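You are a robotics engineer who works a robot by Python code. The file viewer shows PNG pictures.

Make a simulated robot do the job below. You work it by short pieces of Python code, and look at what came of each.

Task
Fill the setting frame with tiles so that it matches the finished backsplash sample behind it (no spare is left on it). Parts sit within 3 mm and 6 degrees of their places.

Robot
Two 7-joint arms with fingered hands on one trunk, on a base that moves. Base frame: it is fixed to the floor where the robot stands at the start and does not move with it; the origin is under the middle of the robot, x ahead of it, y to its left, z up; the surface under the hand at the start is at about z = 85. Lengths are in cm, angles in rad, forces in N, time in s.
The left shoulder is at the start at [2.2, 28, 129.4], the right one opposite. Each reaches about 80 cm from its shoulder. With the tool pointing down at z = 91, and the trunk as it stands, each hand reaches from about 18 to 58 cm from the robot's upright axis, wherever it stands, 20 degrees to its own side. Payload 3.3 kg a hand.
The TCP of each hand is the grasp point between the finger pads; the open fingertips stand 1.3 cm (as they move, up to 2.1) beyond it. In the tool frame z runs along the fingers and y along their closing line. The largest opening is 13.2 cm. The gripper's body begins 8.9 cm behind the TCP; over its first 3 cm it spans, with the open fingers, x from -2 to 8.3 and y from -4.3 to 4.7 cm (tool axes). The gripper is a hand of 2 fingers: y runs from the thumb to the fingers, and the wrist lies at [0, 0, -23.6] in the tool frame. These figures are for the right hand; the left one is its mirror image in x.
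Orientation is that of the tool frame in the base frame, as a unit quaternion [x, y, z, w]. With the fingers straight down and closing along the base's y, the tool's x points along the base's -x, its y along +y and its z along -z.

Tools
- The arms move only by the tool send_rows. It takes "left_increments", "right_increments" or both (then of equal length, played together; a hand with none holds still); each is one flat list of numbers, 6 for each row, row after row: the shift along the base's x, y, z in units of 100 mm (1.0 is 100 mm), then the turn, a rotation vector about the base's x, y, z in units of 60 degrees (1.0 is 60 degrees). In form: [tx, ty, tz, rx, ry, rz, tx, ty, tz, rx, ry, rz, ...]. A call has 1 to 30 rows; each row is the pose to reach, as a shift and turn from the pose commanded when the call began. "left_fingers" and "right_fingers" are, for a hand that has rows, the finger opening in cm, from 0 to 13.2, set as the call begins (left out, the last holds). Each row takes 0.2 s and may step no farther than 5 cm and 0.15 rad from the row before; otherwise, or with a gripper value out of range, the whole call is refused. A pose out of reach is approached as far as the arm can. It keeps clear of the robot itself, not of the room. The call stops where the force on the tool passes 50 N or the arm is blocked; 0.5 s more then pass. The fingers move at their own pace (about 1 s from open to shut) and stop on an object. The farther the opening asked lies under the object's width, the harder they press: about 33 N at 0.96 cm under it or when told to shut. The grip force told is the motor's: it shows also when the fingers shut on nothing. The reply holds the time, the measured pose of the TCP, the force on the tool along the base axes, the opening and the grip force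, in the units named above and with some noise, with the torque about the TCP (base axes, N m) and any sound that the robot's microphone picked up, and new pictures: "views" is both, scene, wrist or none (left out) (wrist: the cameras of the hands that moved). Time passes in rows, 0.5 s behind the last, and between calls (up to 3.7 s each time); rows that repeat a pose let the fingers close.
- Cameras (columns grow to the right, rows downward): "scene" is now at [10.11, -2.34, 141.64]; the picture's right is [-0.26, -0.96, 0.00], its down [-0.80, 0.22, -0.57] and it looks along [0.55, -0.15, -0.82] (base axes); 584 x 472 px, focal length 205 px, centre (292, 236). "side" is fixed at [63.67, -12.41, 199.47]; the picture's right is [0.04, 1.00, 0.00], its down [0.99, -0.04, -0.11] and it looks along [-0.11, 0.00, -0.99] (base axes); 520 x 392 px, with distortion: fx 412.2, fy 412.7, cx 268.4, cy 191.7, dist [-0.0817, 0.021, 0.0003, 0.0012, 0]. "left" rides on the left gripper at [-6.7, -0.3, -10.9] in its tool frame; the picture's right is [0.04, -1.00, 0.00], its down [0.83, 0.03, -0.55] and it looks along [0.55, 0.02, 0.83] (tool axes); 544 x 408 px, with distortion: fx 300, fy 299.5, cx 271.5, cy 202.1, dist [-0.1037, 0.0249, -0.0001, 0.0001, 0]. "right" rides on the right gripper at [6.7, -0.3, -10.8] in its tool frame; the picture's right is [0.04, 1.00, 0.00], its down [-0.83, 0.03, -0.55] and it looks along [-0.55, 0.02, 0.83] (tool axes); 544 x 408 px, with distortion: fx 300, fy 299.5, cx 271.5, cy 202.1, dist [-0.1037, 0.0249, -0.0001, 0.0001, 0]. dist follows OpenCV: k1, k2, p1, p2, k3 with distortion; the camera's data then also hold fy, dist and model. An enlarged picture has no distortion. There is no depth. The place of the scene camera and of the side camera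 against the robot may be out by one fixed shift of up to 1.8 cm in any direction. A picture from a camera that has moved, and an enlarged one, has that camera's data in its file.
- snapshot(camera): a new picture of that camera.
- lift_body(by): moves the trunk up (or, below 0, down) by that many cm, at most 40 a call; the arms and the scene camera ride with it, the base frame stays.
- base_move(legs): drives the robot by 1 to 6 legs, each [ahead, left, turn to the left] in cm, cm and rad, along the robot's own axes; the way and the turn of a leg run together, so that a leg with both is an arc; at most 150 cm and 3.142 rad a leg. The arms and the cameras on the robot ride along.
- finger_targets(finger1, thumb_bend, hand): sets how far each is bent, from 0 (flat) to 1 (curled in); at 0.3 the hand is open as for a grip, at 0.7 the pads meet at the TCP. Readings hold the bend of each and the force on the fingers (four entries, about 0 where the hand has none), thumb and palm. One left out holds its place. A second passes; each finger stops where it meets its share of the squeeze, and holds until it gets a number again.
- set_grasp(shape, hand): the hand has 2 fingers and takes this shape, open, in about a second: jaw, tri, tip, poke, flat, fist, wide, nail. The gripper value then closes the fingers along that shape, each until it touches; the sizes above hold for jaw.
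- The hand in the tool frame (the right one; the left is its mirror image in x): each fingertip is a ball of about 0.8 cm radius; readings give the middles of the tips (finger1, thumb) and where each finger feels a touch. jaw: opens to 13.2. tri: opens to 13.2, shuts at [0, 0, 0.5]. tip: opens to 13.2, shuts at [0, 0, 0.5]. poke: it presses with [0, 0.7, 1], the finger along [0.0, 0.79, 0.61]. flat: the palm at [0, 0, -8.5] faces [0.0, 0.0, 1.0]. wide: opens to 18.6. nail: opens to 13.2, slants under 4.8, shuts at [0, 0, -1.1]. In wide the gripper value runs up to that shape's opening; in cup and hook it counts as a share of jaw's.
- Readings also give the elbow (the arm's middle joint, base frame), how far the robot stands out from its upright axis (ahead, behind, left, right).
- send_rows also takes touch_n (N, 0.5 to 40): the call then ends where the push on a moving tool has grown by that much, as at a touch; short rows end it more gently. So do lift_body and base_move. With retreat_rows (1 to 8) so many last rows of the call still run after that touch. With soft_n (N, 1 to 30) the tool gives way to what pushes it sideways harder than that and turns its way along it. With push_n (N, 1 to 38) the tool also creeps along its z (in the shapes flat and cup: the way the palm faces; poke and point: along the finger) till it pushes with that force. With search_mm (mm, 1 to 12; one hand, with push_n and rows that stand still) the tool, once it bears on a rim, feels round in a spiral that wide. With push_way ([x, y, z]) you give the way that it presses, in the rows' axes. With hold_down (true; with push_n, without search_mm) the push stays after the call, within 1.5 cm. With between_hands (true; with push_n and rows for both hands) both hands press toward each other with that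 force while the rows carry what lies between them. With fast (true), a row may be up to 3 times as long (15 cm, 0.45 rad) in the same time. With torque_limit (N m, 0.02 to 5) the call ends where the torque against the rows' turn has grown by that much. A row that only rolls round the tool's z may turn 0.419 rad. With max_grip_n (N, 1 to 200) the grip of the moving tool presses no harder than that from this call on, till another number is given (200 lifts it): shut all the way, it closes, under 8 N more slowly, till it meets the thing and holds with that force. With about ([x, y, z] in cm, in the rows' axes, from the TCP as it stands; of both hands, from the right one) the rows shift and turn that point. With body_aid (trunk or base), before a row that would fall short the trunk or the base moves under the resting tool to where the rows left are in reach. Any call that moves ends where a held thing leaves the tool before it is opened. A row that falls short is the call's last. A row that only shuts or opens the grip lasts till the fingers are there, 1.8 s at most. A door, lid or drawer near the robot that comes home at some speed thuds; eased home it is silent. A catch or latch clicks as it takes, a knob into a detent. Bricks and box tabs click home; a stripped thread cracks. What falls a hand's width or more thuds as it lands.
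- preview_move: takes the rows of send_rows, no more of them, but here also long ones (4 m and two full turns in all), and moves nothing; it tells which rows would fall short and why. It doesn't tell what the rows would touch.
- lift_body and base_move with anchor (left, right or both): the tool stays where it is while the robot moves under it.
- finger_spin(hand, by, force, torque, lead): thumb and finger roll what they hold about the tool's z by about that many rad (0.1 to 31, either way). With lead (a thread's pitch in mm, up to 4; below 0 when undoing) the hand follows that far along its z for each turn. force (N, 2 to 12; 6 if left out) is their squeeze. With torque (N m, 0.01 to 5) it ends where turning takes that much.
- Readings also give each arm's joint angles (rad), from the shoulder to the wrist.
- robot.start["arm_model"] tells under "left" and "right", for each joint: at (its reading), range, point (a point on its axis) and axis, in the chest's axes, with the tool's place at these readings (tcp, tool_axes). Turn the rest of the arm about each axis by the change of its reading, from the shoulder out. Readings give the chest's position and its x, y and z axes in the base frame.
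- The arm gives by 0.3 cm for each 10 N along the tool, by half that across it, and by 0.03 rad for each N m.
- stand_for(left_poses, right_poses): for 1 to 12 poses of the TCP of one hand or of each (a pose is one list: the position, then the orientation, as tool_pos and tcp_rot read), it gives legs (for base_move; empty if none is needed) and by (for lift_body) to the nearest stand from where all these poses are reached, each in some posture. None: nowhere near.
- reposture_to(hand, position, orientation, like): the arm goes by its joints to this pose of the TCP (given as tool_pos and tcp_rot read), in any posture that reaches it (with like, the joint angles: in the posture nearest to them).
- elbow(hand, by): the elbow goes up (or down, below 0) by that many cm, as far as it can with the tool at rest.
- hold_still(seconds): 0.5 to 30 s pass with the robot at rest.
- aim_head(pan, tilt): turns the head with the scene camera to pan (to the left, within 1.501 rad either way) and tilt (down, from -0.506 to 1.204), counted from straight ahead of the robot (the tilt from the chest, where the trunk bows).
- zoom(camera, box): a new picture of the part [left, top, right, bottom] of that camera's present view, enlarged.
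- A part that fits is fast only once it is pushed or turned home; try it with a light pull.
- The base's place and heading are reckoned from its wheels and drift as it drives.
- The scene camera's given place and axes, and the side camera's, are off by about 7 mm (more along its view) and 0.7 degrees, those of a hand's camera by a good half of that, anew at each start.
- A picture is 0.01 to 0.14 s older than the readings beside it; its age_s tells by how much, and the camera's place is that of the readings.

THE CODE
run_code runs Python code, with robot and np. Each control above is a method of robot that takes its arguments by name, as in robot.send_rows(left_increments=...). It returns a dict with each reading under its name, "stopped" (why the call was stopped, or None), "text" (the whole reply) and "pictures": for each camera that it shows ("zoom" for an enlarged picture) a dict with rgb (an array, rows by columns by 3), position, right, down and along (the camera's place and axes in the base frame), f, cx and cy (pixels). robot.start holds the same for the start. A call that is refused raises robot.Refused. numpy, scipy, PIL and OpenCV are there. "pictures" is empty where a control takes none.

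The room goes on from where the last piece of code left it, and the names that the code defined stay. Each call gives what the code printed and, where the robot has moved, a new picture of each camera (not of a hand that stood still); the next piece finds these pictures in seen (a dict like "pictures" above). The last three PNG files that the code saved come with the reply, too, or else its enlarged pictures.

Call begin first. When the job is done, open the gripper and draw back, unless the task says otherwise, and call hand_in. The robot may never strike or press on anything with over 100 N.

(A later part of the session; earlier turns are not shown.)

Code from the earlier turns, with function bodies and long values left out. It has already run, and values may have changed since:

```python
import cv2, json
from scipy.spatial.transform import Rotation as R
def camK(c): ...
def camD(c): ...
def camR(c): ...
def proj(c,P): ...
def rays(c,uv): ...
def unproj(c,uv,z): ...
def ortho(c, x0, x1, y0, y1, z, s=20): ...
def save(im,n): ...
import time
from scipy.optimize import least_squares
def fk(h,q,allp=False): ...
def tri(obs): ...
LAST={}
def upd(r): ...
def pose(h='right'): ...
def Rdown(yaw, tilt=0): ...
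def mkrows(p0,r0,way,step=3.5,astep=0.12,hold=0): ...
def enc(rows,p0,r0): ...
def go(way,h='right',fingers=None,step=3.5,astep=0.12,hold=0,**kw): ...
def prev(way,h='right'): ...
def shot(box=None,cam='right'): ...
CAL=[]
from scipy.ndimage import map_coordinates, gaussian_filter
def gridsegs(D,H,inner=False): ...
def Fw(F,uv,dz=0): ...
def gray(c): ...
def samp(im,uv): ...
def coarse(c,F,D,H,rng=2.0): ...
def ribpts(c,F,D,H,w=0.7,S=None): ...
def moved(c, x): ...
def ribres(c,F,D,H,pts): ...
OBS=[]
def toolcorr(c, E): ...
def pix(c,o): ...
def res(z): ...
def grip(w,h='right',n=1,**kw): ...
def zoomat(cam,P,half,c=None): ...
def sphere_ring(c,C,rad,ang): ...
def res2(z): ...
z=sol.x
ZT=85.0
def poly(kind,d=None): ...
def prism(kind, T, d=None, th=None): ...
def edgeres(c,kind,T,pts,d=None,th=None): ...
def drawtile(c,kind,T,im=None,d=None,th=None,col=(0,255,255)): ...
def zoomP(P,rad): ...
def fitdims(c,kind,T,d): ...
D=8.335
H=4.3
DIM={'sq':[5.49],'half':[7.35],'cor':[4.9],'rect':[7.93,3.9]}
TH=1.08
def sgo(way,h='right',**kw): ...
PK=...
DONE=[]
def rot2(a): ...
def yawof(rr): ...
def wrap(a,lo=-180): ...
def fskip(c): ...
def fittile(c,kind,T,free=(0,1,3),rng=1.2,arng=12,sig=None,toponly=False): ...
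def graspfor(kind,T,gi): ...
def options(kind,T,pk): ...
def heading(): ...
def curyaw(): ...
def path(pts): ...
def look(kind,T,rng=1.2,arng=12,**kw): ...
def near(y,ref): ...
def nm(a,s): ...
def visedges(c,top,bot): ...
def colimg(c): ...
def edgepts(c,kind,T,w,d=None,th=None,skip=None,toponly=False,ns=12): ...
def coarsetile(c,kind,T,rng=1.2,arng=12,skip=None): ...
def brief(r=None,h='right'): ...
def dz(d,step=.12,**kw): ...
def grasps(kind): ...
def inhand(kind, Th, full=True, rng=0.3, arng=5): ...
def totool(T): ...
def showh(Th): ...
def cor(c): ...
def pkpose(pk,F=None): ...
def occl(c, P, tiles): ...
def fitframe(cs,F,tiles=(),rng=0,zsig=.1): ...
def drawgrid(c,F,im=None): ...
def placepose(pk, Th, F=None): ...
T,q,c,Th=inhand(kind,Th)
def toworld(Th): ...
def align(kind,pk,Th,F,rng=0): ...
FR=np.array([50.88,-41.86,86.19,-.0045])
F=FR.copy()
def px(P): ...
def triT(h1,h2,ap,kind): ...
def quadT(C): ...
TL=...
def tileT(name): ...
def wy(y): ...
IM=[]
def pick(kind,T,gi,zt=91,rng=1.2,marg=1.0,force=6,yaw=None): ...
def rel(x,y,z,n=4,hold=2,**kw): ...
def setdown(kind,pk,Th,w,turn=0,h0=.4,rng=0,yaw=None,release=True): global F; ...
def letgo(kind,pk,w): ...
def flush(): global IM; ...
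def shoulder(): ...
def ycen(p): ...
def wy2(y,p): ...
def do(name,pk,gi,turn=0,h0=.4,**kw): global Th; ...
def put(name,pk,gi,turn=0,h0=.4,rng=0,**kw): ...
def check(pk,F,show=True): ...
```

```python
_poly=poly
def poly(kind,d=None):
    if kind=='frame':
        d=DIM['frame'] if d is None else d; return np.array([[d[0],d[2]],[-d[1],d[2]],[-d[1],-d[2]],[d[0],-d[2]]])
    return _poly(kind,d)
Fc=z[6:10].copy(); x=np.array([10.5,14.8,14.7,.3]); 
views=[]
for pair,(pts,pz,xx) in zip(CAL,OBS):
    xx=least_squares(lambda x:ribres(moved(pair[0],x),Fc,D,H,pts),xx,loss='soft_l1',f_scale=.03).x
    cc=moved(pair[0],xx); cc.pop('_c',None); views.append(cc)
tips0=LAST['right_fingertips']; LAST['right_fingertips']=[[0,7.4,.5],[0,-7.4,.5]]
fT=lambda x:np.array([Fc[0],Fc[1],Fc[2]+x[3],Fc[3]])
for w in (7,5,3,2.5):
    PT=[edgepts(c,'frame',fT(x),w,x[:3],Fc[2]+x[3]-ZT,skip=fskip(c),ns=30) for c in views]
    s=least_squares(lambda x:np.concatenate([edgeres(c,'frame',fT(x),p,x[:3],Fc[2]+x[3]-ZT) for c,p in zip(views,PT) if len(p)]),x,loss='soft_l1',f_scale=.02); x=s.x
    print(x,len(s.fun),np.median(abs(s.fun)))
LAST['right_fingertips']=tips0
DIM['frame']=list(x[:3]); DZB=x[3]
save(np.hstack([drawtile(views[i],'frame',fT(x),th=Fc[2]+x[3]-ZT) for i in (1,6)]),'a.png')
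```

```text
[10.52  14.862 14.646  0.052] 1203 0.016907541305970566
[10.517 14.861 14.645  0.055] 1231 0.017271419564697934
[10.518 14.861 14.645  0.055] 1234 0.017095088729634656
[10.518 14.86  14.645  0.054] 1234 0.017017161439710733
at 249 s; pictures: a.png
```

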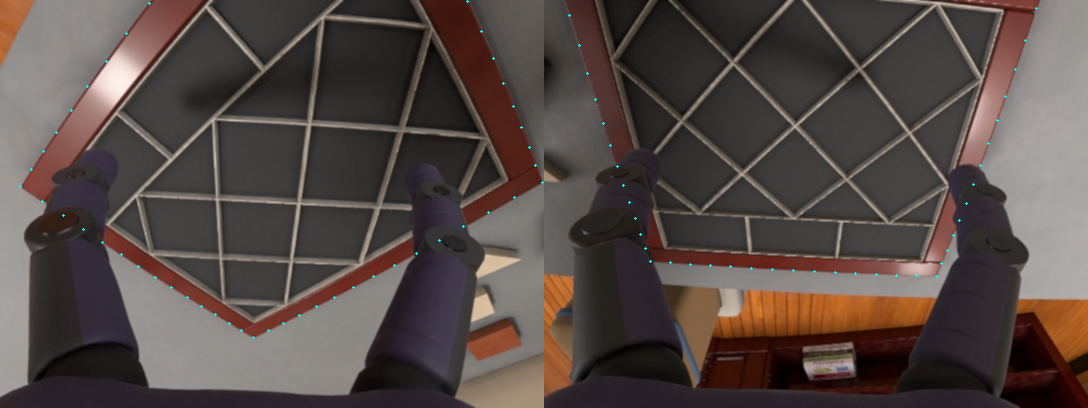

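```python
H=4.35
for k in('rL','rM','rR'): PK[k]=PK[k][:2]+(-D-H/2,)+PK[k][3:]
def frT(F): return np.array([F[0],F[1],F[2]+DZB,F[3]])
def hidden(c,P,tiles,mar=.2):
    uv=proj(c,P); m=np.zeros(len(P),bool)
    for kind,T in tiles:
        V=proj(c,np.vstack(prism(kind,T)))
        if (V<-5000).any() or np.abs(V).max()>3000: continue
        hull=cv2.convexHull(V.astype(np.float32)); mm=mar*c['f']/np.linalg.norm(T[:3]-c['position'])
        m|=np.array([cv2.pointPolygonTest(hull,(float(a),float(b)),True)>-mm for a,b in uv])
    return m
def fitframe(cs,F,tiles=(),rng=0,zsig=.1,usetiles=None):
    F=np.array(F,float); Fp=F.copy(); tiles=list(tiles); usetiles=len(DONE)>=12 if usetiles is None else usetiles
    sks=[fskip(c) for c in cs]
    if rng>0:
        # coarse: border outline plus ribs
        T=coarsetile_frame(cs[0],F,rng,sks[0]); F=T
    for it,wd in enumerate((.35,.2,.12)):
        tl=tiles+[(PK[k][0],pkpose(k,F)) for k in DONE]; terms=[]; n=[0,0,0]
        for c,sk in zip(cs,sks):
            pts=ribpts(c,F,D,H,w=.6)
            if len(pts): pts=pts[~occl(c,unproj(c,pts[:,1:3],F[2]),tl)]
            if len(pts): terms.append(lambda F,c=c,pts=pts:ribres(c,F,D,H,pts)); n[0]+=len(pts)
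            wp=max(2.5,round(wd*c['f']/16*2)/2); th=F[2]+DZB-ZT
            bp=edgepts(c,'frame',frT(F),wp,th=th,skip=sk,ns=36)
            if len(bp): bp=bp[~hidden(c,unproj(c,bp[:,3:],F[2]),tl)]
            if len(bp): terms.append(lambda F,c=c,bp=bp:edgeres(c,'frame',frT(F),bp,th=th)); n[1]+=len(bp)
            if usetiles:
                for k in DONE:
                    G=pkpose(k,F); u=proj(c,G[:3])
                    if not(-60<u[0]<600 and -60<u[1]<460): continue
                    tp=edgepts(c,PK[k][0],G,max(2,min(wp,round(.13*c['f']/16*2)/2)),skip=sk,toponly=True,ns=6)
                    if len(tp): tp=tp[~hidden(c,unproj(c,tp[:,3:],G[2]),tiles)]
                    if len(tp): terms.append(lambda F,c=c,tp=tp,k=k:.6*edgeres(c,PK[k][0],pkpose(k,F),tp)); n[2]+=len(tp)
        s=least_squares(lambda F:np.concatenate([t(F) for t in terms]+[[(F[2]-Fp[2])*.1/zsig]]),F,loss='soft_l1',f_scale=.03); F=s.x
    return F,(n,round(float(np.median(np.abs(s.fun))),3))
def coarsetile_frame(c,F,rng,sk):
    im=c['rgb'].astype(float); red=gaussian_filter((im[...,0]-im[...,1])/(im.sum(2)+40),1.0)
    g=gray(c); rid=gaussian_filter(g,1.5)-gaussian_filter(g,6)
    Pl=poly('frame'); I=[];O=[]
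    for i in range(4):
        a,b=Pl[i],Pl[(i+1)%4]; d=(b-a)/np.linalg.norm(b-a); n=np.array([d[1],-d[0]])
        for t in np.linspace(.02,.98,40): p=a+(b-a)*t; I+=[p-n*.25,p-n*1.6]; O+=[p+n*.35,p-n*2.3]
    I=np.array(I);O=np.array(O); S=gridsegs(D,H); t=np.linspace(.1,.9,5)[None,:,None]; Pr=(S[:,:1]*(1-t)+S[:,1:]*t).reshape(-1,2)
    best=(-1e9,); gg=np.arange(-rng,rng+.01,.15)
    for da in (-.015,0,.015):
      for dx in gg:
        for dy in gg:
            G=F+[dx,dy,0,da]
            v=np.nansum(samp(red,proj(c,Fw(G,I,DZB)))-samp(red,proj(c,Fw(G,O,DZB))))/.15+np.nansum(samp(rid,proj(c,Fw(G,Pr))))/30
            if v>best[0]: best=(v,G)
    return best[1]
cs=[cor(shot()),cor(shot([100,0,444,258]))]
t0=time.time(); print(fitframe(cs,F)); print(fitframe(cs,F+[1,-.8,0,.01],rng=1.5),time.time()-t0)
F=FR.copy()
do('creamC_B','cNL',0)
```

```text
(array([ 50.71 , -41.945,  86.211,  -0.   ]), ([54, 79, 0], 0.011))
(array([ 50.71 , -41.945,  86.211,  -0.   ]), ([54, 79, 0], 0.011)) 5.777574062347412
Traceback (most recent call last):
  File "code36", line 57, in <module>
    do('creamC_B','cNL',0)
    ~~^^^^^^^^^^^^^^^^^^^^
  File "code34", line 12, in do
    p,y,w=graspfor(kind,T,gi); Th=pick(kind,T,gi,yaw=wy2(y,p),**kw); put(name,pk,gi,turn,h0)
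                                  ~~~~^^^^^^^^^^^^^^^^^^^^^^^^^^^^^
  File "code32", line 37, in pick
    sgo(path([([p0[0],p0[1],max(p0[2],zt)],curyaw()),([*p,zz],y),([*p,91],y)]),fingers=min(13,w+3.5),hold=3)
    ~~~^^^^^^^^^^^^^^^^^^^^^^^^^^^^^^^^^^^^^^^^^^^^^^^^^^^^^^^^^^^^^^^^^^^^^^^^^^^^^^^^^^^^^^^^^^^^^^^^^^^^^
  File "code18", line 4, in sgo
    if 'every row is in reach' not in tx: raise RuntimeError(tx)
                                          ^^^^^^^^^^^^^^^^^^^^^^
RuntimeError: right hand would fall short: row 3, 4 (row 3: the arm would meet the robot's body; short by 8.9 cm and 0.401 rad; no clear posture reaches the last pose from here; it does with the base 0.0 cm ahead and 10.0 to the left; it does with the tool turned by [0.436, 0.297, 0.0] rad about the base axes; with body_aid the robot looks for a place from which the rows are in reach)
right fingertips at the last pose, as now bent (base frame): [[31.6, -5.3, 90.4], [39.4, -6.8, 90.5]]
at 249 s; pictures: scene, side, 434_zoom.png
```

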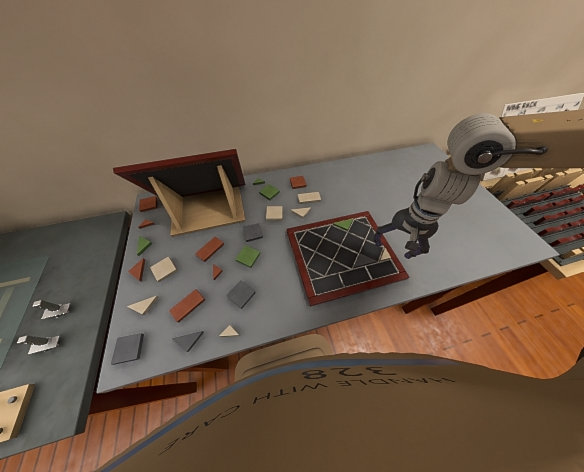

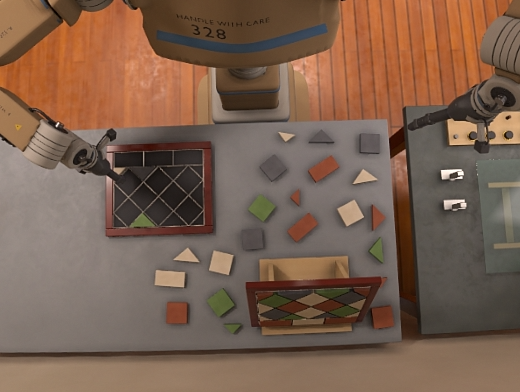

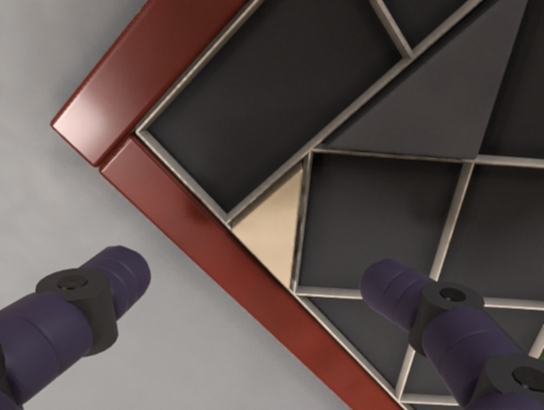

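```python
def basepose(): return np.array(LAST['robot x, y, heading'],float)
def drive(x,y,hdeg,first='move'):
    b=basepose(); h=np.radians(hdeg); dh=float(h-b[2]); legs=[]
    d=rot2(-(b[2] if first=='move' else h))@(np.array([x,y])-b[:2]); mv=[float(d[0]),float(d[1]),0.]
    for l in ([mv,[0.,0.,dh]] if first=='move' else [[0.,0.,dh],mv]):
        if abs(l[0])+abs(l[1])>.3 or abs(l[2])>.01: legs.append(l)
    if legs:
        r=upd(robot.base_move(legs=legs)); print('base',r['robot x, y, heading'],r['stopped'],r['stands out'])
        if r['stopped']: raise RuntimeError(r['stopped'])
def carry(z=97,rel_=(33,-28),yaw=None):
    b=basepose(); p=b[:2]+rot2(b[2])@np.array(rel_); p0=pose()[0]; y0=curyaw()
    sgo(path([([p0[0],p0[1],max(p0[2],93)],y0),([*p,z],y0 if yaw is None else heading()+yaw)]),hold=1)
carry(yaw=45)
drive(2,-8,45)
a=shot([170,0,370,150],'side')
upd(robot.aim_head(pan=-0.1,tilt=1.0)); b=zoomat('scene',[34,16,20],80)
save(a['rgb'],'a.png'); save(b['rgb'],'b.png'); LEG=b; PL=a
```

```text
base [1.97, -7.93, 0.787] None [39.3, 30.6, 58.2, 52.1]
at 257 s; pictures: scene, right, left, side, a.png, b.png
```

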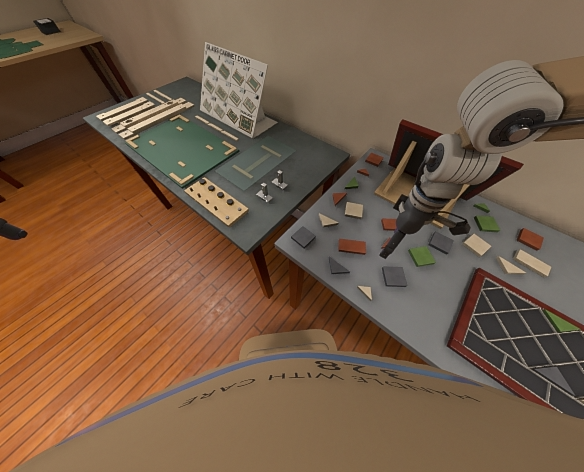

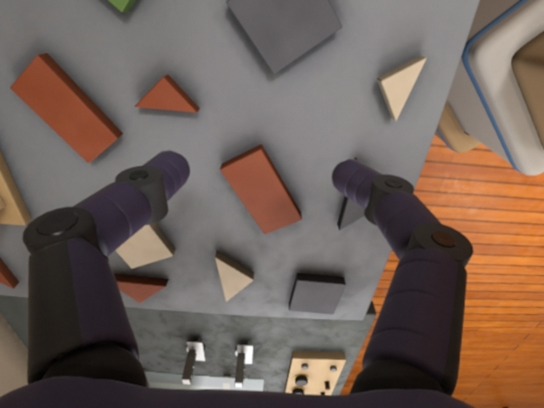

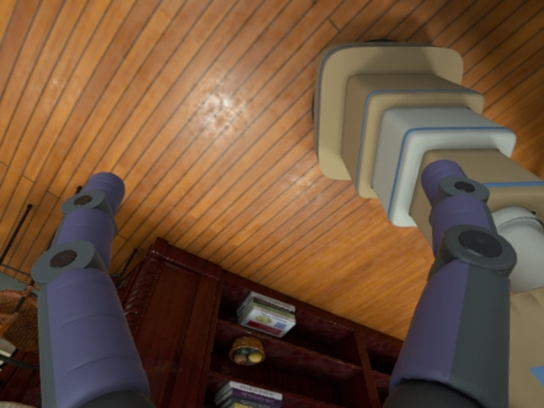

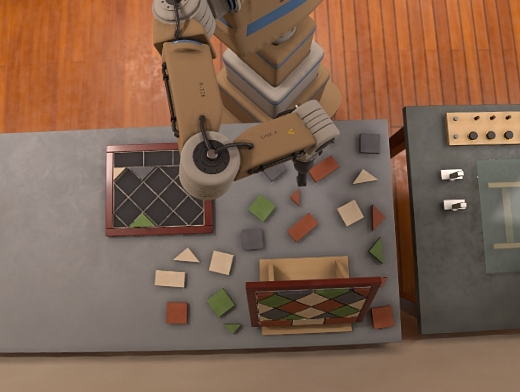

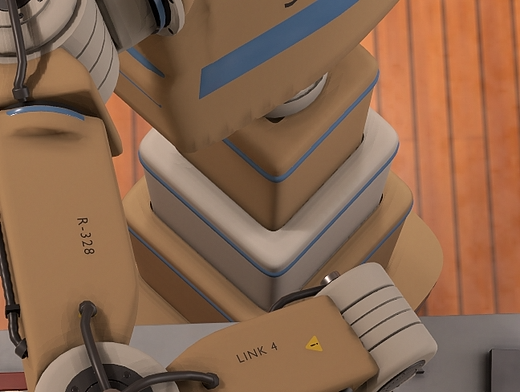

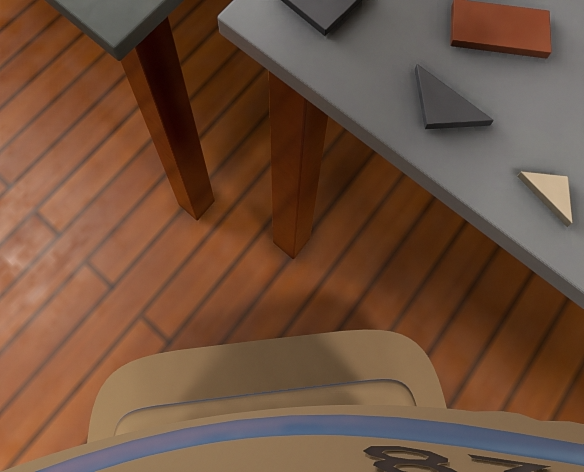

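```python
print('legs',unproj(LEG,[(293,259),(274,243),(311,243),(198,219),(179,204),(213,203)],0)[:,:2])
b=basepose()
for zz in (10,15,20):
    P=unproj(LEG,[(90,420),(105,380),(135,358),(250,340),(380,329),(420,350),(445,400)],zz)[:,:2]; print(zz,((P-b[:2])@rot2(b[2])).round(1).tolist())
    P=unproj(seen['left'],[(335,44),(450,47),(318,70),(319,160)],zz)[:,:2]; print('   L',((P-b[:2])@rot2(b[2])).round(1).tolist())
def reach(p,y,z=86.5):
    y=wy2(y,p); tx=prev(path([([p[0],p[1],93],y),([p[0],p[1],z],y)])); return 'ok' if 'every row' in tx else tx[30:130]
def plan(name,pk,gi,turn=0):
    kind=TL[name][0]; p,y,w=graspfor(kind,tileT(name),gi); g=grasps(kind)[gi]; G=pkpose(pk,F); y2=np.degrees(G[3])+g[1]-turn
    print(name,gi,'pick',round(wy2(y,p)),reach(p,y),'|',pk,round(wy2(y2,G[:2])),reach(G[:2],y2,87.5))
for n,pk in (('creamC_B','cNL'),('grayH_B','hFL'),('redC_A','cFL'),('redC_A','cFR'),('creamH_A','hL'),('creamH_B','hR')):
    for gi in(0,1): plan(n,pk,gi)
```

```text
legs [[35.169 16.834]
 [35.162 21.332]
 [39.493 16.052]
 [29.496 35.165]
 [29.285 39.872]
 [33.518 35.013]]
10 [[18.3, 27.7], [23.5, 25.6], [26.2, 20.9], [27.0, 2.6], [26.5, -18.5], [22.8, -24.3], [15.5, -26.7]]
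   L [[25.3, 19.6], [24.0, -23.2], [16.5, 25.5], [-20.4, 23.8]]
15 [[18.0, 26.7], [23.0, 24.6], [25.6, 20.1], [26.3, 2.5], [25.8, -17.8], [22.3, -23.4], [15.3, -25.7]]
   L [[25.8, 20.6], [24.5, -20.4], [17.4, 26.2], [-18.0, 24.5]]
20 [[17.6, 25.6], [22.5, 23.6], [24.9, 19.3], [25.6, 2.3], [25.2, -17.1], [21.8, -22.5], [15.1, -24.7]]
   L [[26.3, 21.5], [25.0, -17.6], [18.2, 26.9], [-15.6, 25.3]]
creamC_B 0 pick 79 ok | cNL 225 ok
creamC_B 1 pick 259 ok | cNL 45 ok
grayH_B 0 pick 268 ok | hFL -90 ow 3, 4 (row 3: joint 7 at its end (1 is at the shoulder); short by 1.9 cm and 0.838 rad; another po
grayH_B 1 pick 88 ok | hFL 90 ok
redC_A 0 pick 2 ok | cFL 135 ok
redC_A 1 pick 182 ok | cFL -45 ok
redC_A 0 pick 2 ok | cFR 45 ok
redC_A 1 pick 182 ok | cFR -135 ok
creamH_A 0 pick 278 ok | hL 0 ok
creamH_A 1 pick 98 ok | hL 180 ok
creamH_B 0 pick -97 ow 3, 4 (row 3: joint 3, 7 at its end (1 is at the shoulder); short by 2.1 cm and 0.838 rad; another | hR 180 ok
creamH_B 1 pick 83 ok | hR 0 ok
at 257 s; pictures: scene, side
```

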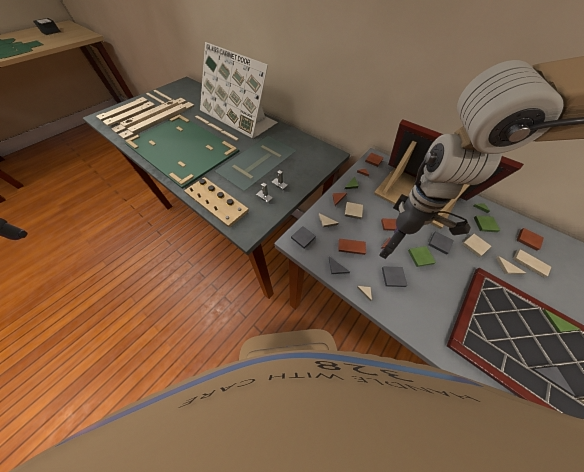

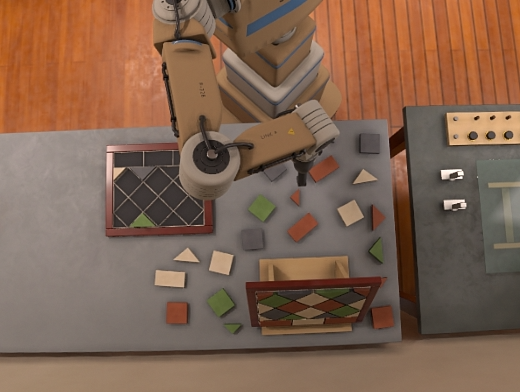

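```python
upd(robot.aim_head(pan=-0.75,tilt=1.0))
def do(name,pk,gi,turn=0,h0=.4,frng=0,**kw):
    global Th
    kind=TL[name][0]; T=tileT(name)
    try:
        p,y,w=graspfor(kind,T,gi); Th=pick(kind,T,gi,yaw=wy2(y,p),**kw); put(name,pk,gi,turn,h0,rng=frng)
    finally: flush()
do('creamC_B','cNL',0,frng=1.0)
```

```text
hover fit [35.529 -6.302 86.08  -0.215] (48, 0.006)
low fit [35.529 -6.302 86.043 -0.21 ] (48, 0.003)
touch z 86.43 True
width 2.27 exp 2.08 [4.9, 0.1, 0.2, 0.1, 5.0, 0.0] [[-0.03, 1.23, 0.47], [0.01, -1.2, 0.31]]
in hand [-0.067  0.197  0.433] rot [  0.2  -0.5 -89.9]
(38, 0.001)
align d [-0.409 -0.601] dyaw 0.0 above 2.19 ([94, 85, 0], 0.041) F [ 50.505 -42.267  86.124  -0.008]
align d [0.084 0.138] dyaw -0.1 above 0.86 ([81, 83, 0], 0.035) F [ 50.459 -42.258  86.299  -0.012]
STOP stopped in row 11 (right hand): the force on the tool changed by as much as was asked; the commanded pose now lies on the row's line, as far along as the tool got
align d [-0.075 -0.123] dyaw 0.0 above 0.33 ([79, 68, 0], 0.04) F [ 50.53  -42.317  86.181  -0.008]
align d [-0.058 -0.004] dyaw -0.0 above 0.73 ([82, 81, 0], 0.037) F [ 50.517 -42.215  86.216  -0.009]
STOP stopped in row 10 (right hand): the force on the tool changed by as much as was asked; the commanded pose now lies on the row's line, as far along as the tool got
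align d [-0.037 -0.106] dyaw 0.1 above 0.35 ([78, 73, 0], 0.036) F [ 50.515 -42.191  86.304  -0.006]
pos [43.42, -30.57, 87.96] F [-0.2, 0.4, 0.4] w 2.3 gf 6.2 ff [5.5, 0.0, 0.0, 0.1, 6.3, 0.1] tips [[-0.02, 1.82, 0.45], [-0.01, -1.69, 0.37]] 
check cNL d [0.046 0.022] yaw 0.1 (36, 0.002) ([114, 91, 0], 0.024)
at 289 s; pictures: scene, right, side, a.png
```

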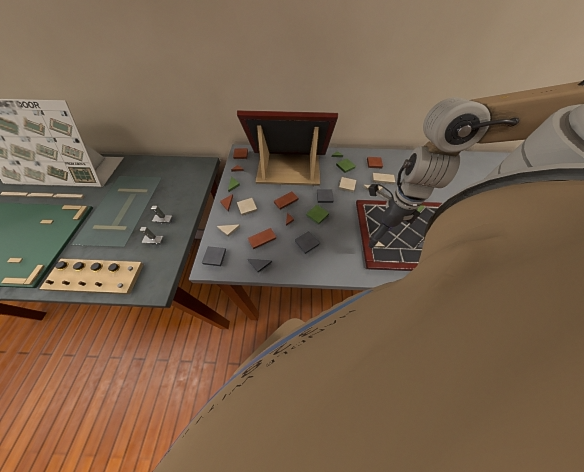

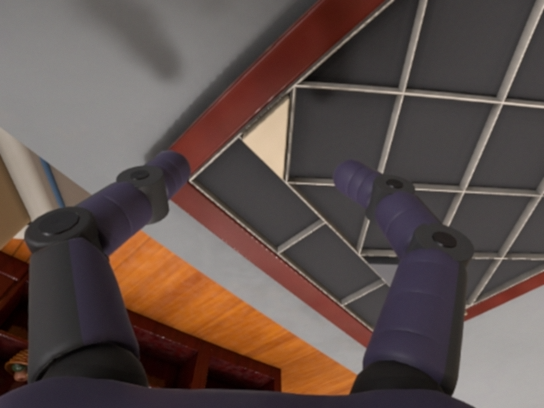

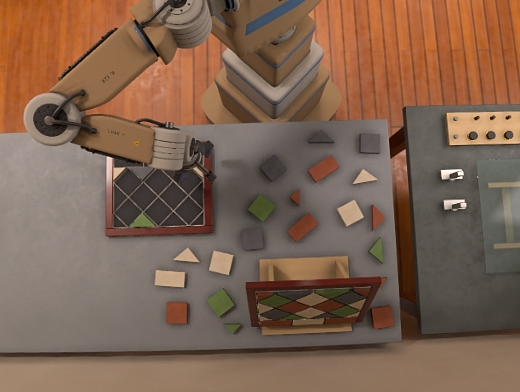

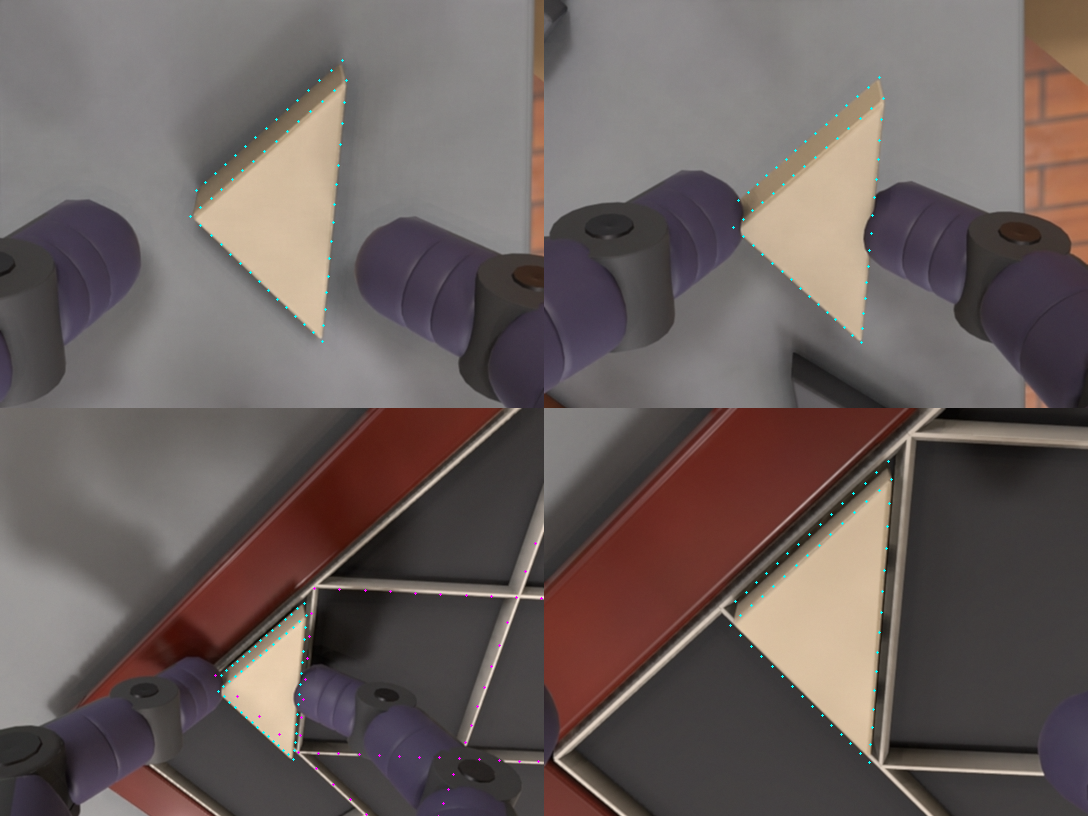

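```python
def fitframe(cs,F,tiles=(),rng=0,zsig=.1,usetiles=None,cen=None,Lw=7):
    F=np.array(F,float); Fp=F.copy(); tiles=list(tiles); usetiles=len(DONE)>=12 if usetiles is None else usetiles
    sks=[fskip(c) for c in cs]; cen=cs[0]['tp'][:2] if cen is None else cen
    W=lambda P:1/(1+(np.linalg.norm(P[:,:2]-cen,axis=1)/Lw)**2)
    if rng>0: F=coarsetile_frame(cs[0],F,rng,sks[0])
    for it,wd in enumerate((.35,.2,.12)):
        tl=tiles+[(PK[k][0],pkpose(k,F)) for k in DONE]; terms=[]; n=[0,0,0]
        for c,sk in zip(cs,sks):
            pts=ribpts(c,F,D,H,w=.6)
            if len(pts): pts=pts[~occl(c,unproj(c,pts[:,1:3],F[2]),tl)]
            if len(pts): terms.append(lambda F,c=c,pts=pts,w=W(unproj(c,pts[:,1:3],F[2])):w*ribres(c,F,D,H,pts)); n[0]+=len(pts)
            wp=max(2.5,round(wd*c['f']/16*2)/2); th=F[2]+DZB-ZT
            bp=edgepts(c,'frame',frT(F),wp,th=th,skip=sk,ns=36,toponly=True)
            if len(bp): bp=bp[~hidden(c,unproj(c,bp[:,3:],F[2]),tl)]
            if len(bp): terms.append(lambda F,c=c,bp=bp,w=W(unproj(c,bp[:,3:],F[2])):.7*w*edgeres(c,'frame',frT(F),bp,th=th)); n[1]+=len(bp)
            if usetiles:
                for k in DONE:
                    G=pkpose(k,F); u=proj(c,G[:3])
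                    if not(-60<u[0]<600 and -60<u[1]<460): continue
                    tp=edgepts(c,PK[k][0],G,max(2,min(wp,round(.13*c['f']/16*2)/2)),skip=sk,toponly=True,ns=6)
                    if len(tp): tp=tp[~hidden(c,unproj(c,tp[:,3:],G[2]),tiles)]
                    if len(tp): terms.append(lambda F,c=c,tp=tp,k=k,w=W(unproj(c,tp[:,3:],G[2])):.6*w*edgeres(c,PK[k][0],pkpose(k,F),tp)); n[2]+=len(tp)
        s=least_squares(lambda F:np.concatenate([t(F) for t in terms]+[[(F[2]-Fp[2])*.04/zsig]]),F,loss='soft_l1',f_scale=.02); F=s.x
    return F,(n,round(float(np.median(np.abs(s.fun))),3))
F[2]=86.2
do('grayH_B','hFL',1)
```

```text
hover fit [35.928  3.631 86.08   3.094] (48, 0.009)
low fit [36.053  3.765 85.823  3.096] (48, 0.006)
touch z 86.5 True
width 2.4 exp 3.3 [1.0, 0.1, 0.0, 0.1, 1.0, 0.0] [[0.34, 1.19, 0.46], [0.3, -1.11, 0.4]]
Traceback (most recent call last):
  File "code40", line 27, in <module>
    do('grayH_B','hFL',1)
    ~~^^^^^^^^^^^^^^^^^^^
  File "code39", line 7, in do
    p,y,w=graspfor(kind,T,gi); Th=pick(kind,T,gi,yaw=wy2(y,p),**kw); put(name,pk,gi,turn,h0,rng=frng)
                                  ~~~~^^^^^^^^^^^^^^^^^^^^^^^^^^^^^
  File "code32", line 53, in pick
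    if r['stopped'] or abs(r['right_gripper_width']-(w-.33))>.45: raise RuntimeError('grip lost? %s %s'%(r['stopped'],r['right_gripper_width']))
                                                                  ^^^^^^^^^^^^^^^^^^^^^^^^^^^^^^^^^^^^^^^^^^^^^^^^^^^^^^^^^^^^^^^^^^^^^^^^^^^^^^
RuntimeError: grip lost? stopped in row 4 (right hand): the held thing left the tool; the commanded pose is now the measured one 1.02
at 303 s; pictures: scene, right, side, a.png
```

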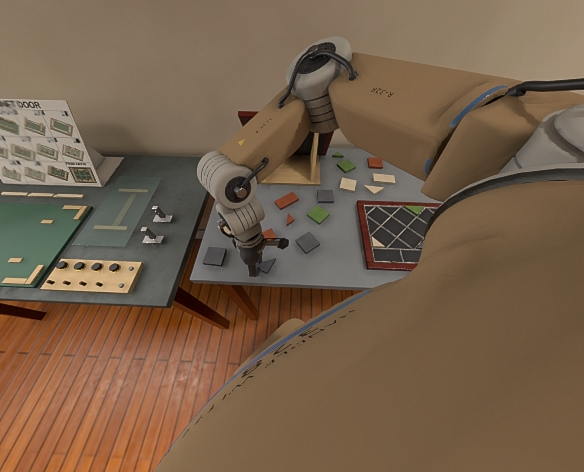

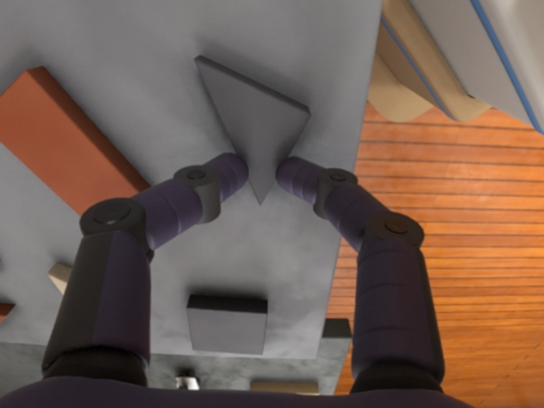

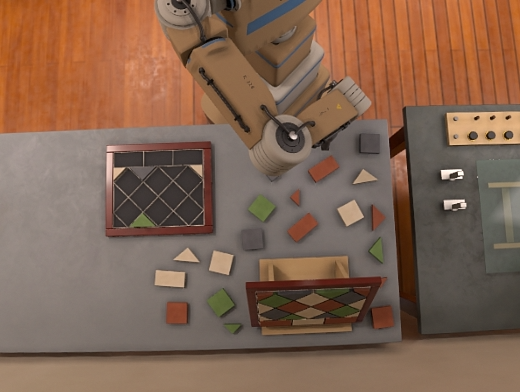

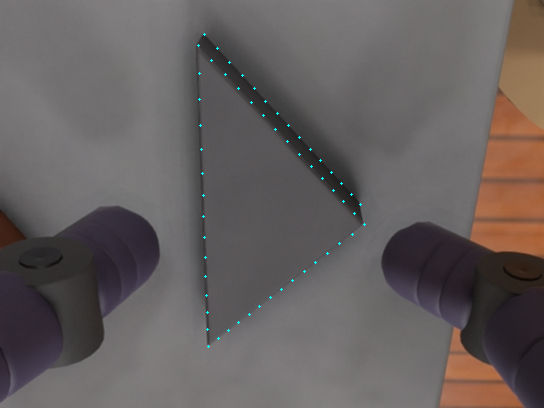

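```python
def touchdown(maxd=1.2):
    n=int(maxd/.08); return upd(robot.send_rows(right_increments=[v for i in range(1,n+1) for v in(0,0,-.008*i,0,0,0)],touch_n=2))
def pick(kind,T,gi,zt=91,rng=1.2,marg=1.0,force=6,yaw=None,arng=12):
    p,y,w=graspfor(kind,T,gi); y=wy(y) if yaw is None else near(y,yaw); p0=pose()[0]; zz=max(zt,min(p0[2],96))
    sgo(path([([p0[0],p0[1],max(p0[2],zt)],curyaw()),([*p,zz],y),([*p,91],y)]),fingers=min(13,w+3.5),hold=3)
    T1,q,c=look(kind,T,rng=rng,arng=arng); print('hover fit',T1,q)
    if q[0]<24 or q[1]>.03: IM.append(drawtile(c,kind,T1)[:408]); raise RuntimeError('poor fit')
    p,y1,w=graspfor(kind,T1,gi); y=near(y1,y)
    sgo(path([([*p,88.2],y)]),hold=3,fingers=w+marg,step=1.5)
    T2,q,c=look(kind,T1,rng=.3,arng=2.5)
    if q[0]<18 or q[1]>.03 or np.linalg.norm(T2[:2]-T1[:2])>.45: IM.append(drawtile(c,kind,T2)[:408]); raise RuntimeError('poor low fit')
    p,y1,w=graspfor(kind,T2,gi); y=near(y1,y)
    go(path([([*p,87.9],y),([*p,86.95],y)]),step=.4,hold=1)
    tolx=.06 if kind in('half','cor') else .12
    for att in range(4):
        r=touchdown(); zt_=pose()[0][2]
        if not r['stopped'] or zt_>86.8: rel(0,0,2); raise RuntimeError('odd touch %s'%zt_)
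        T2[2]=zt_-.43; T2,q,c=look(kind,T2,rng=.3,arng=0)
        p,y1,w=graspfor(kind,T2,gi); y=near(y1,y); d=pose()[1].inv().apply(np.r_[p-pose()[0][:2],0])
        print('touch z',zt_,'off',d[:2],'dyaw %.1f'%(y-curyaw()),q)
        if abs(d[0])<tolx and abs(d[1])<.2 and abs(y-curyaw())<1.5: break
        p0=pose()[0]; go(path([(p0+[0,0,.25],curyaw()),([*p,p0[2]+.25],y)]),step=.3,hold=2)
    IM.append(drawtile(c,kind,T2)[:408])
    Th=totool(T2)
    r=grip(0,n=3,max_grip_n=force); print('width',r['right_gripper_width'],'exp',round(w-.25,2),r['right_finger forces'],r.get('right_touch'))
    if abs(r['right_gripper_width']-(w-.25))>.4: grip(w+1.5,n=2); raise RuntimeError('bad width')
    r=rel(0,0,1,n=4,hold=0)
    if not r['stopped']: r=rel(0,0,2.5,n=3,hold=2)
    if r['stopped'] or abs(r['right_gripper_width']-(w-.25))>.45: raise RuntimeError('grip lost? %s %s'%(r['stopped'],r['right_gripper_width']))
    T3,q,c,Th=inhand(kind,Th,rng=.4); showh(Th); print(q); IM.append(drawtile(c,kind,T3)[:408])
    if q[0]<18 or q[1]>.03 or abs(Th[0][2]-.45)>.3 or np.abs(T3[4:]).max()>.08: raise RuntimeError('odd hold')
    return Th
grip(7,n=2); rel(0,0,4)
c=cor(shot()); T=tileT('grayH_B')
T,q,c=look('half',T+[0,-1.5,0,.4],rng=2,arng=30); print(T,q); save(drawtile(c,'half',T),'a.png')
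def setT(name,T):
    a=F[3]-FR[3]; U=np.array(T[:4],float); U[:2]=FR[:2]+rot2(-a)@(U[:2]-F[:2]); U[3]-=a; U[2]=ZT+TH; TL[name]=(TL[name][0],U)
```

```text
[35.609  1.923 86.08   3.483] (48, 0.004)
at 306 s; pictures: scene, right, side, a.png
```

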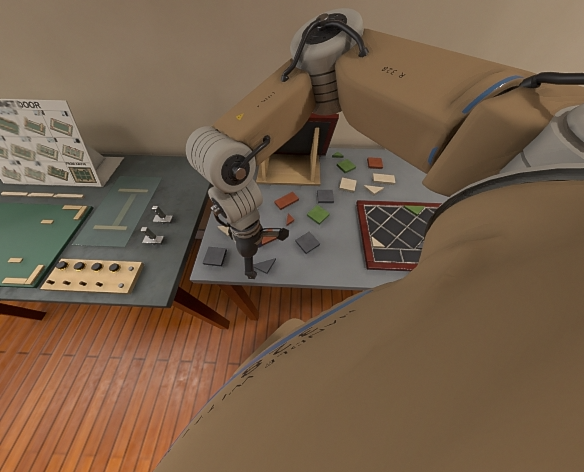

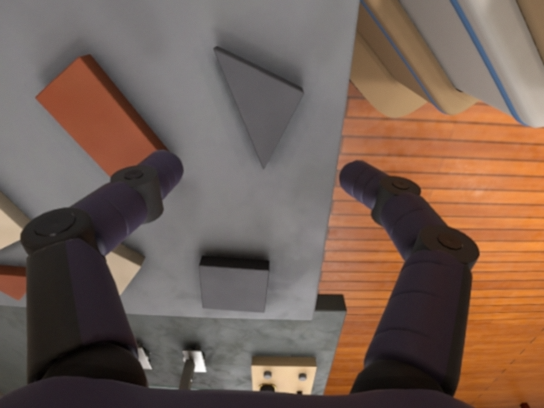

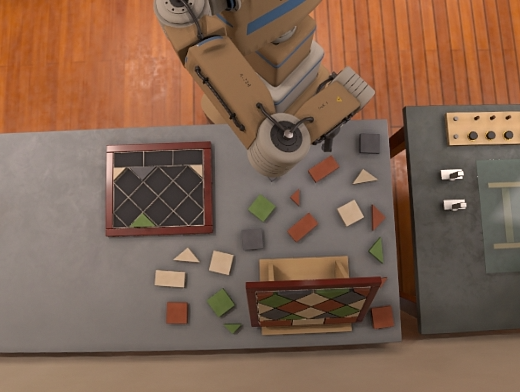

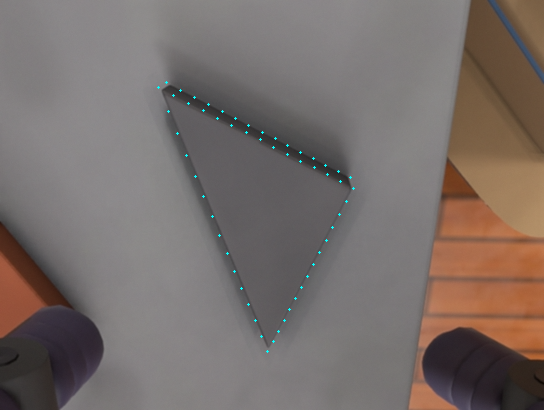

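```python
setT('grayH_B',T)
do('grayH_B','hFL',1)
```

```text
hover fit [35.676  2.074 86.08   3.478] (48, 0.009)
touch z 86.46 off [0.198 0.046] dyaw 0.2 (48, 0.008)
touch z 86.39 off [-0.07  -0.029] dyaw -0.3 (48, 0.01)
touch z 86.55 off [-0.002 -0.028] dyaw 0.2 (48, 0.008)
width 3.32 exp 3.38 [5.7, 0.0, 0.1, 0.1, 5.2, 0.0] [[0.01, 1.84, 0.58], [-0.02, -1.81, 0.46]]
in hand [-0.09  -0.408  0.519] rot [-0.1 -2.9 90.9]
(44, 0.011)
align d [-0.049 -0.209] dyaw -0.2 above 2.35 ([87, 53, 0], 0.003) F [ 50.628 -42.261  86.212  -0.013]
align d [0.048 0.006] dyaw -0.3 above 0.94 ([81, 54, 0], 0.004) F [ 50.56  -42.289  86.188  -0.014]
STOP stopped in row 11 (right hand): the force on the tool changed by as much as was asked; the commanded pose now lies on the row's line, as far along as the tool got
align d [0.095 0.089] dyaw 0.4 above 0.35 ([64, 56, 0], 0.004) F [ 50.649 -42.289  86.215  -0.009]
align d [-0.068 -0.065] dyaw -0.3 above 0.92 ([81, 53, 0], 0.004) F [ 50.595 -42.181  86.318  -0.014]
STOP stopped in row 10 (right hand): the force on the tool changed by as much as was asked; the commanded pose now lies on the row's line, as far along as the tool got
align d [-0.002  0.092] dyaw -0.2 above 0.32 ([65, 56, 0], 0.004) F [ 50.668 -42.195  86.268  -0.012]
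pos [56.92, -38.28, 87.98] F [0.1, -0.5, 0.7] w 3.28 gf 5.8 ff [6.1, 0.1, 0.0, 0.0, 5.1, 0.0] tips [[-0.04, 2.42, 0.43], [0.08, -2.43, 0.42]] 
check hFL d [ 0.005 -0.038] yaw 0.1 (36, 0.018) ([105, 69, 0], 0.004)
at 339 s; pictures: scene, right, side, a.png
```

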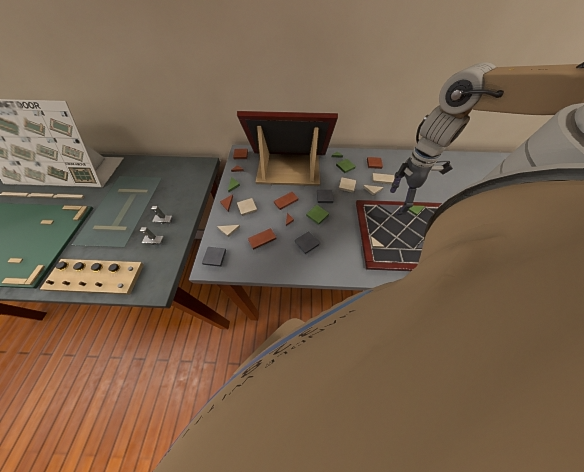

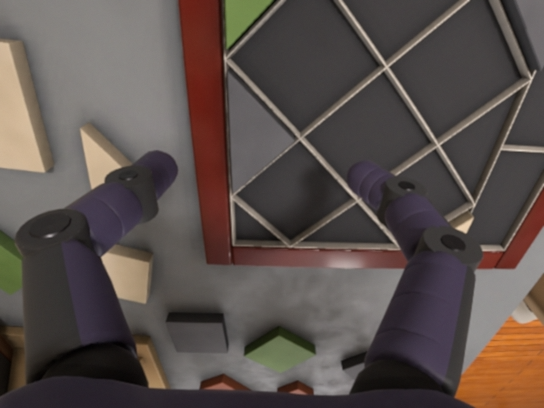

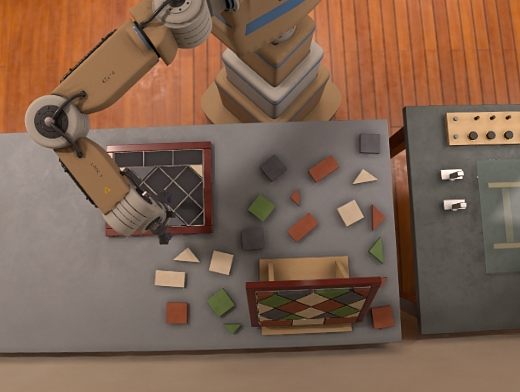

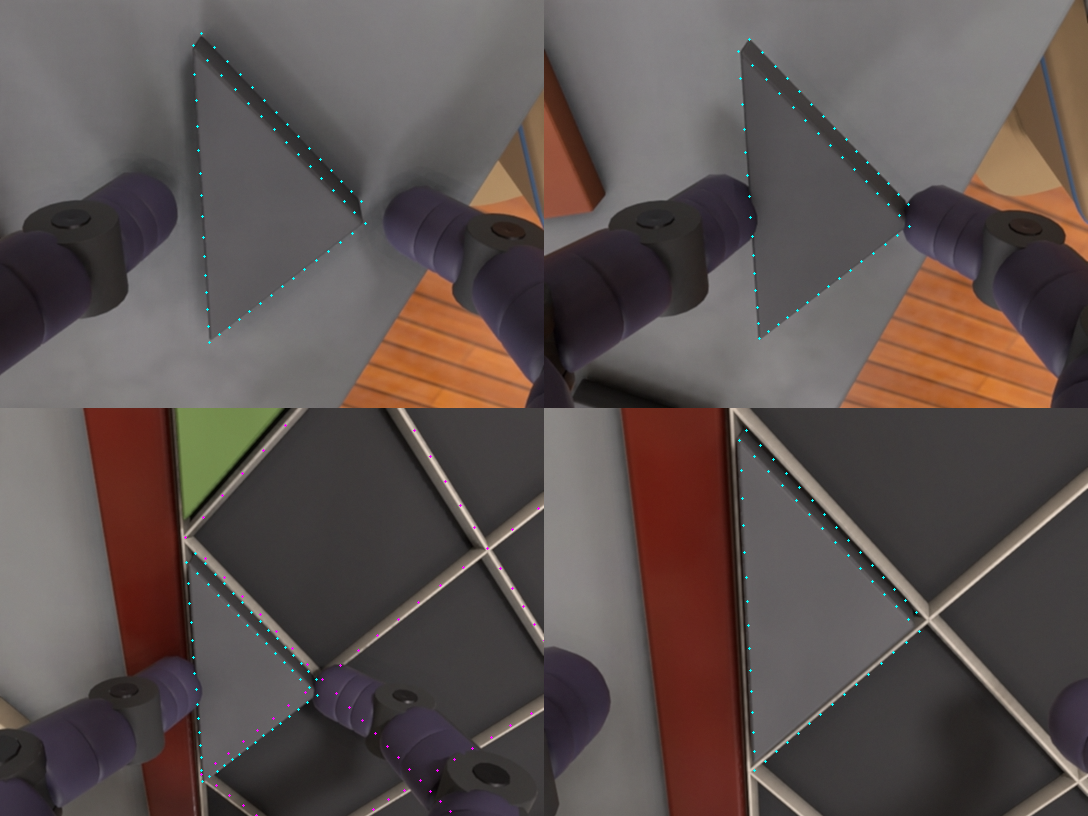

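```python
def flush():
    global IM,NF
    if IM:
        ims=[cv2.resize(i,(408,306),interpolation=cv2.INTER_AREA) for i in IM]; n=min(4,len(ims))
        ims+=[np.zeros_like(ims[0])]*(-len(ims)%n); NF=(NF+1)%3
        save(np.vstack([np.hstack(ims[i:i+n]) for i in range(0,len(ims),n)]),'f%d.png'%NF)
    IM=[]
NF=0
do('redC_A','cFR',0)
do('creamH_A','hL',1)
```

```text
hover fit [52.536 -4.707 86.08  -1.63 ] (48, 0.003)
touch z 86.4 off [0.013 0.047] dyaw 0.3 (48, 0.003)
width 2.29 exp 2.16 [4.8, 0.0, 0.0, 0.0, 4.7, 0.1] [[-0.02, 1.34, 0.53], [0.08, -1.26, 0.41]]
in hand [-0.019  0.225  0.451] rot [  0.5  -0.1 -90.5]
(41, 0.002)
align d [-0.012  0.102] dyaw 0.1 above 2.48 ([75, 71, 0], 0.004) F [ 50.553 -42.354  86.205  -0.008]
align d [ 0.146 -0.104] dyaw 0.2 above 0.78 ([65, 65, 0], 0.004) F [ 50.597 -42.28   86.291  -0.01 ]
STOP stopped in row 12 (right hand): the force on the tool changed by as much as was asked; the commanded pose now lies on the row's line, as far along as the tool got
align d [-0.072  0.014] dyaw -0.4 above 0.28 ([59, 65, 0], 0.004) F [ 50.599 -42.316  86.266  -0.011]
pos [57.81, -53.86, 87.87] F [0.4, -0.2, -0.3] w 2.33 gf 5.6 ff [5.1, 0.1, 0.1, 0.0, 5.1, 0.0] tips [[-0.03, 1.87, 0.51], [0.03, -1.77, 0.4]] 
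check cFR d [0.025 0.054] yaw -0.3 (36, 0.014) ([72, 81, 0], 0.003)
hover fit [47.821 14.816 86.08  -3.024] (48, 0.011)
touch z 86.56 off [-0.044 -0.076] dyaw -0.0 (48, 0.006)
width 3.35 exp 3.38 [5.3, 0.0, 0.0, 0.1, 5.3, 0.0] [[-0.03, 1.76, 0.44], [-0.04, -1.87, 0.42]]
in hand [-0.21  -0.475  0.624] rot [-1.7 -4.6 89.9]
(43, 0.006)
Traceback (most recent call last):
  File "code43", line 11, in <module>
    do('creamH_A','hL',1)
    ~~^^^^^^^^^^^^^^^^^^^
  File "code39", line 7, in do
    p,y,w=graspfor(kind,T,gi); Th=pick(kind,T,gi,yaw=wy2(y,p),**kw); put(name,pk,gi,turn,h0,rng=frng)
                                  ~~~~^^^^^^^^^^^^^^^^^^^^^^^^^^^^^
  File "code41", line 32, in pick
    if q[0]<18 or q[1]>.03 or abs(Th[0][2]-.45)>.3 or np.abs(T3[4:]).max()>.08: raise RuntimeError('odd hold')
                                                                                ^^^^^^^^^^^^^^^^^^^^^^^^^^^^^^
RuntimeError: odd hold
at 380 s; pictures: scene, right, side, f1.png, f2.png
```

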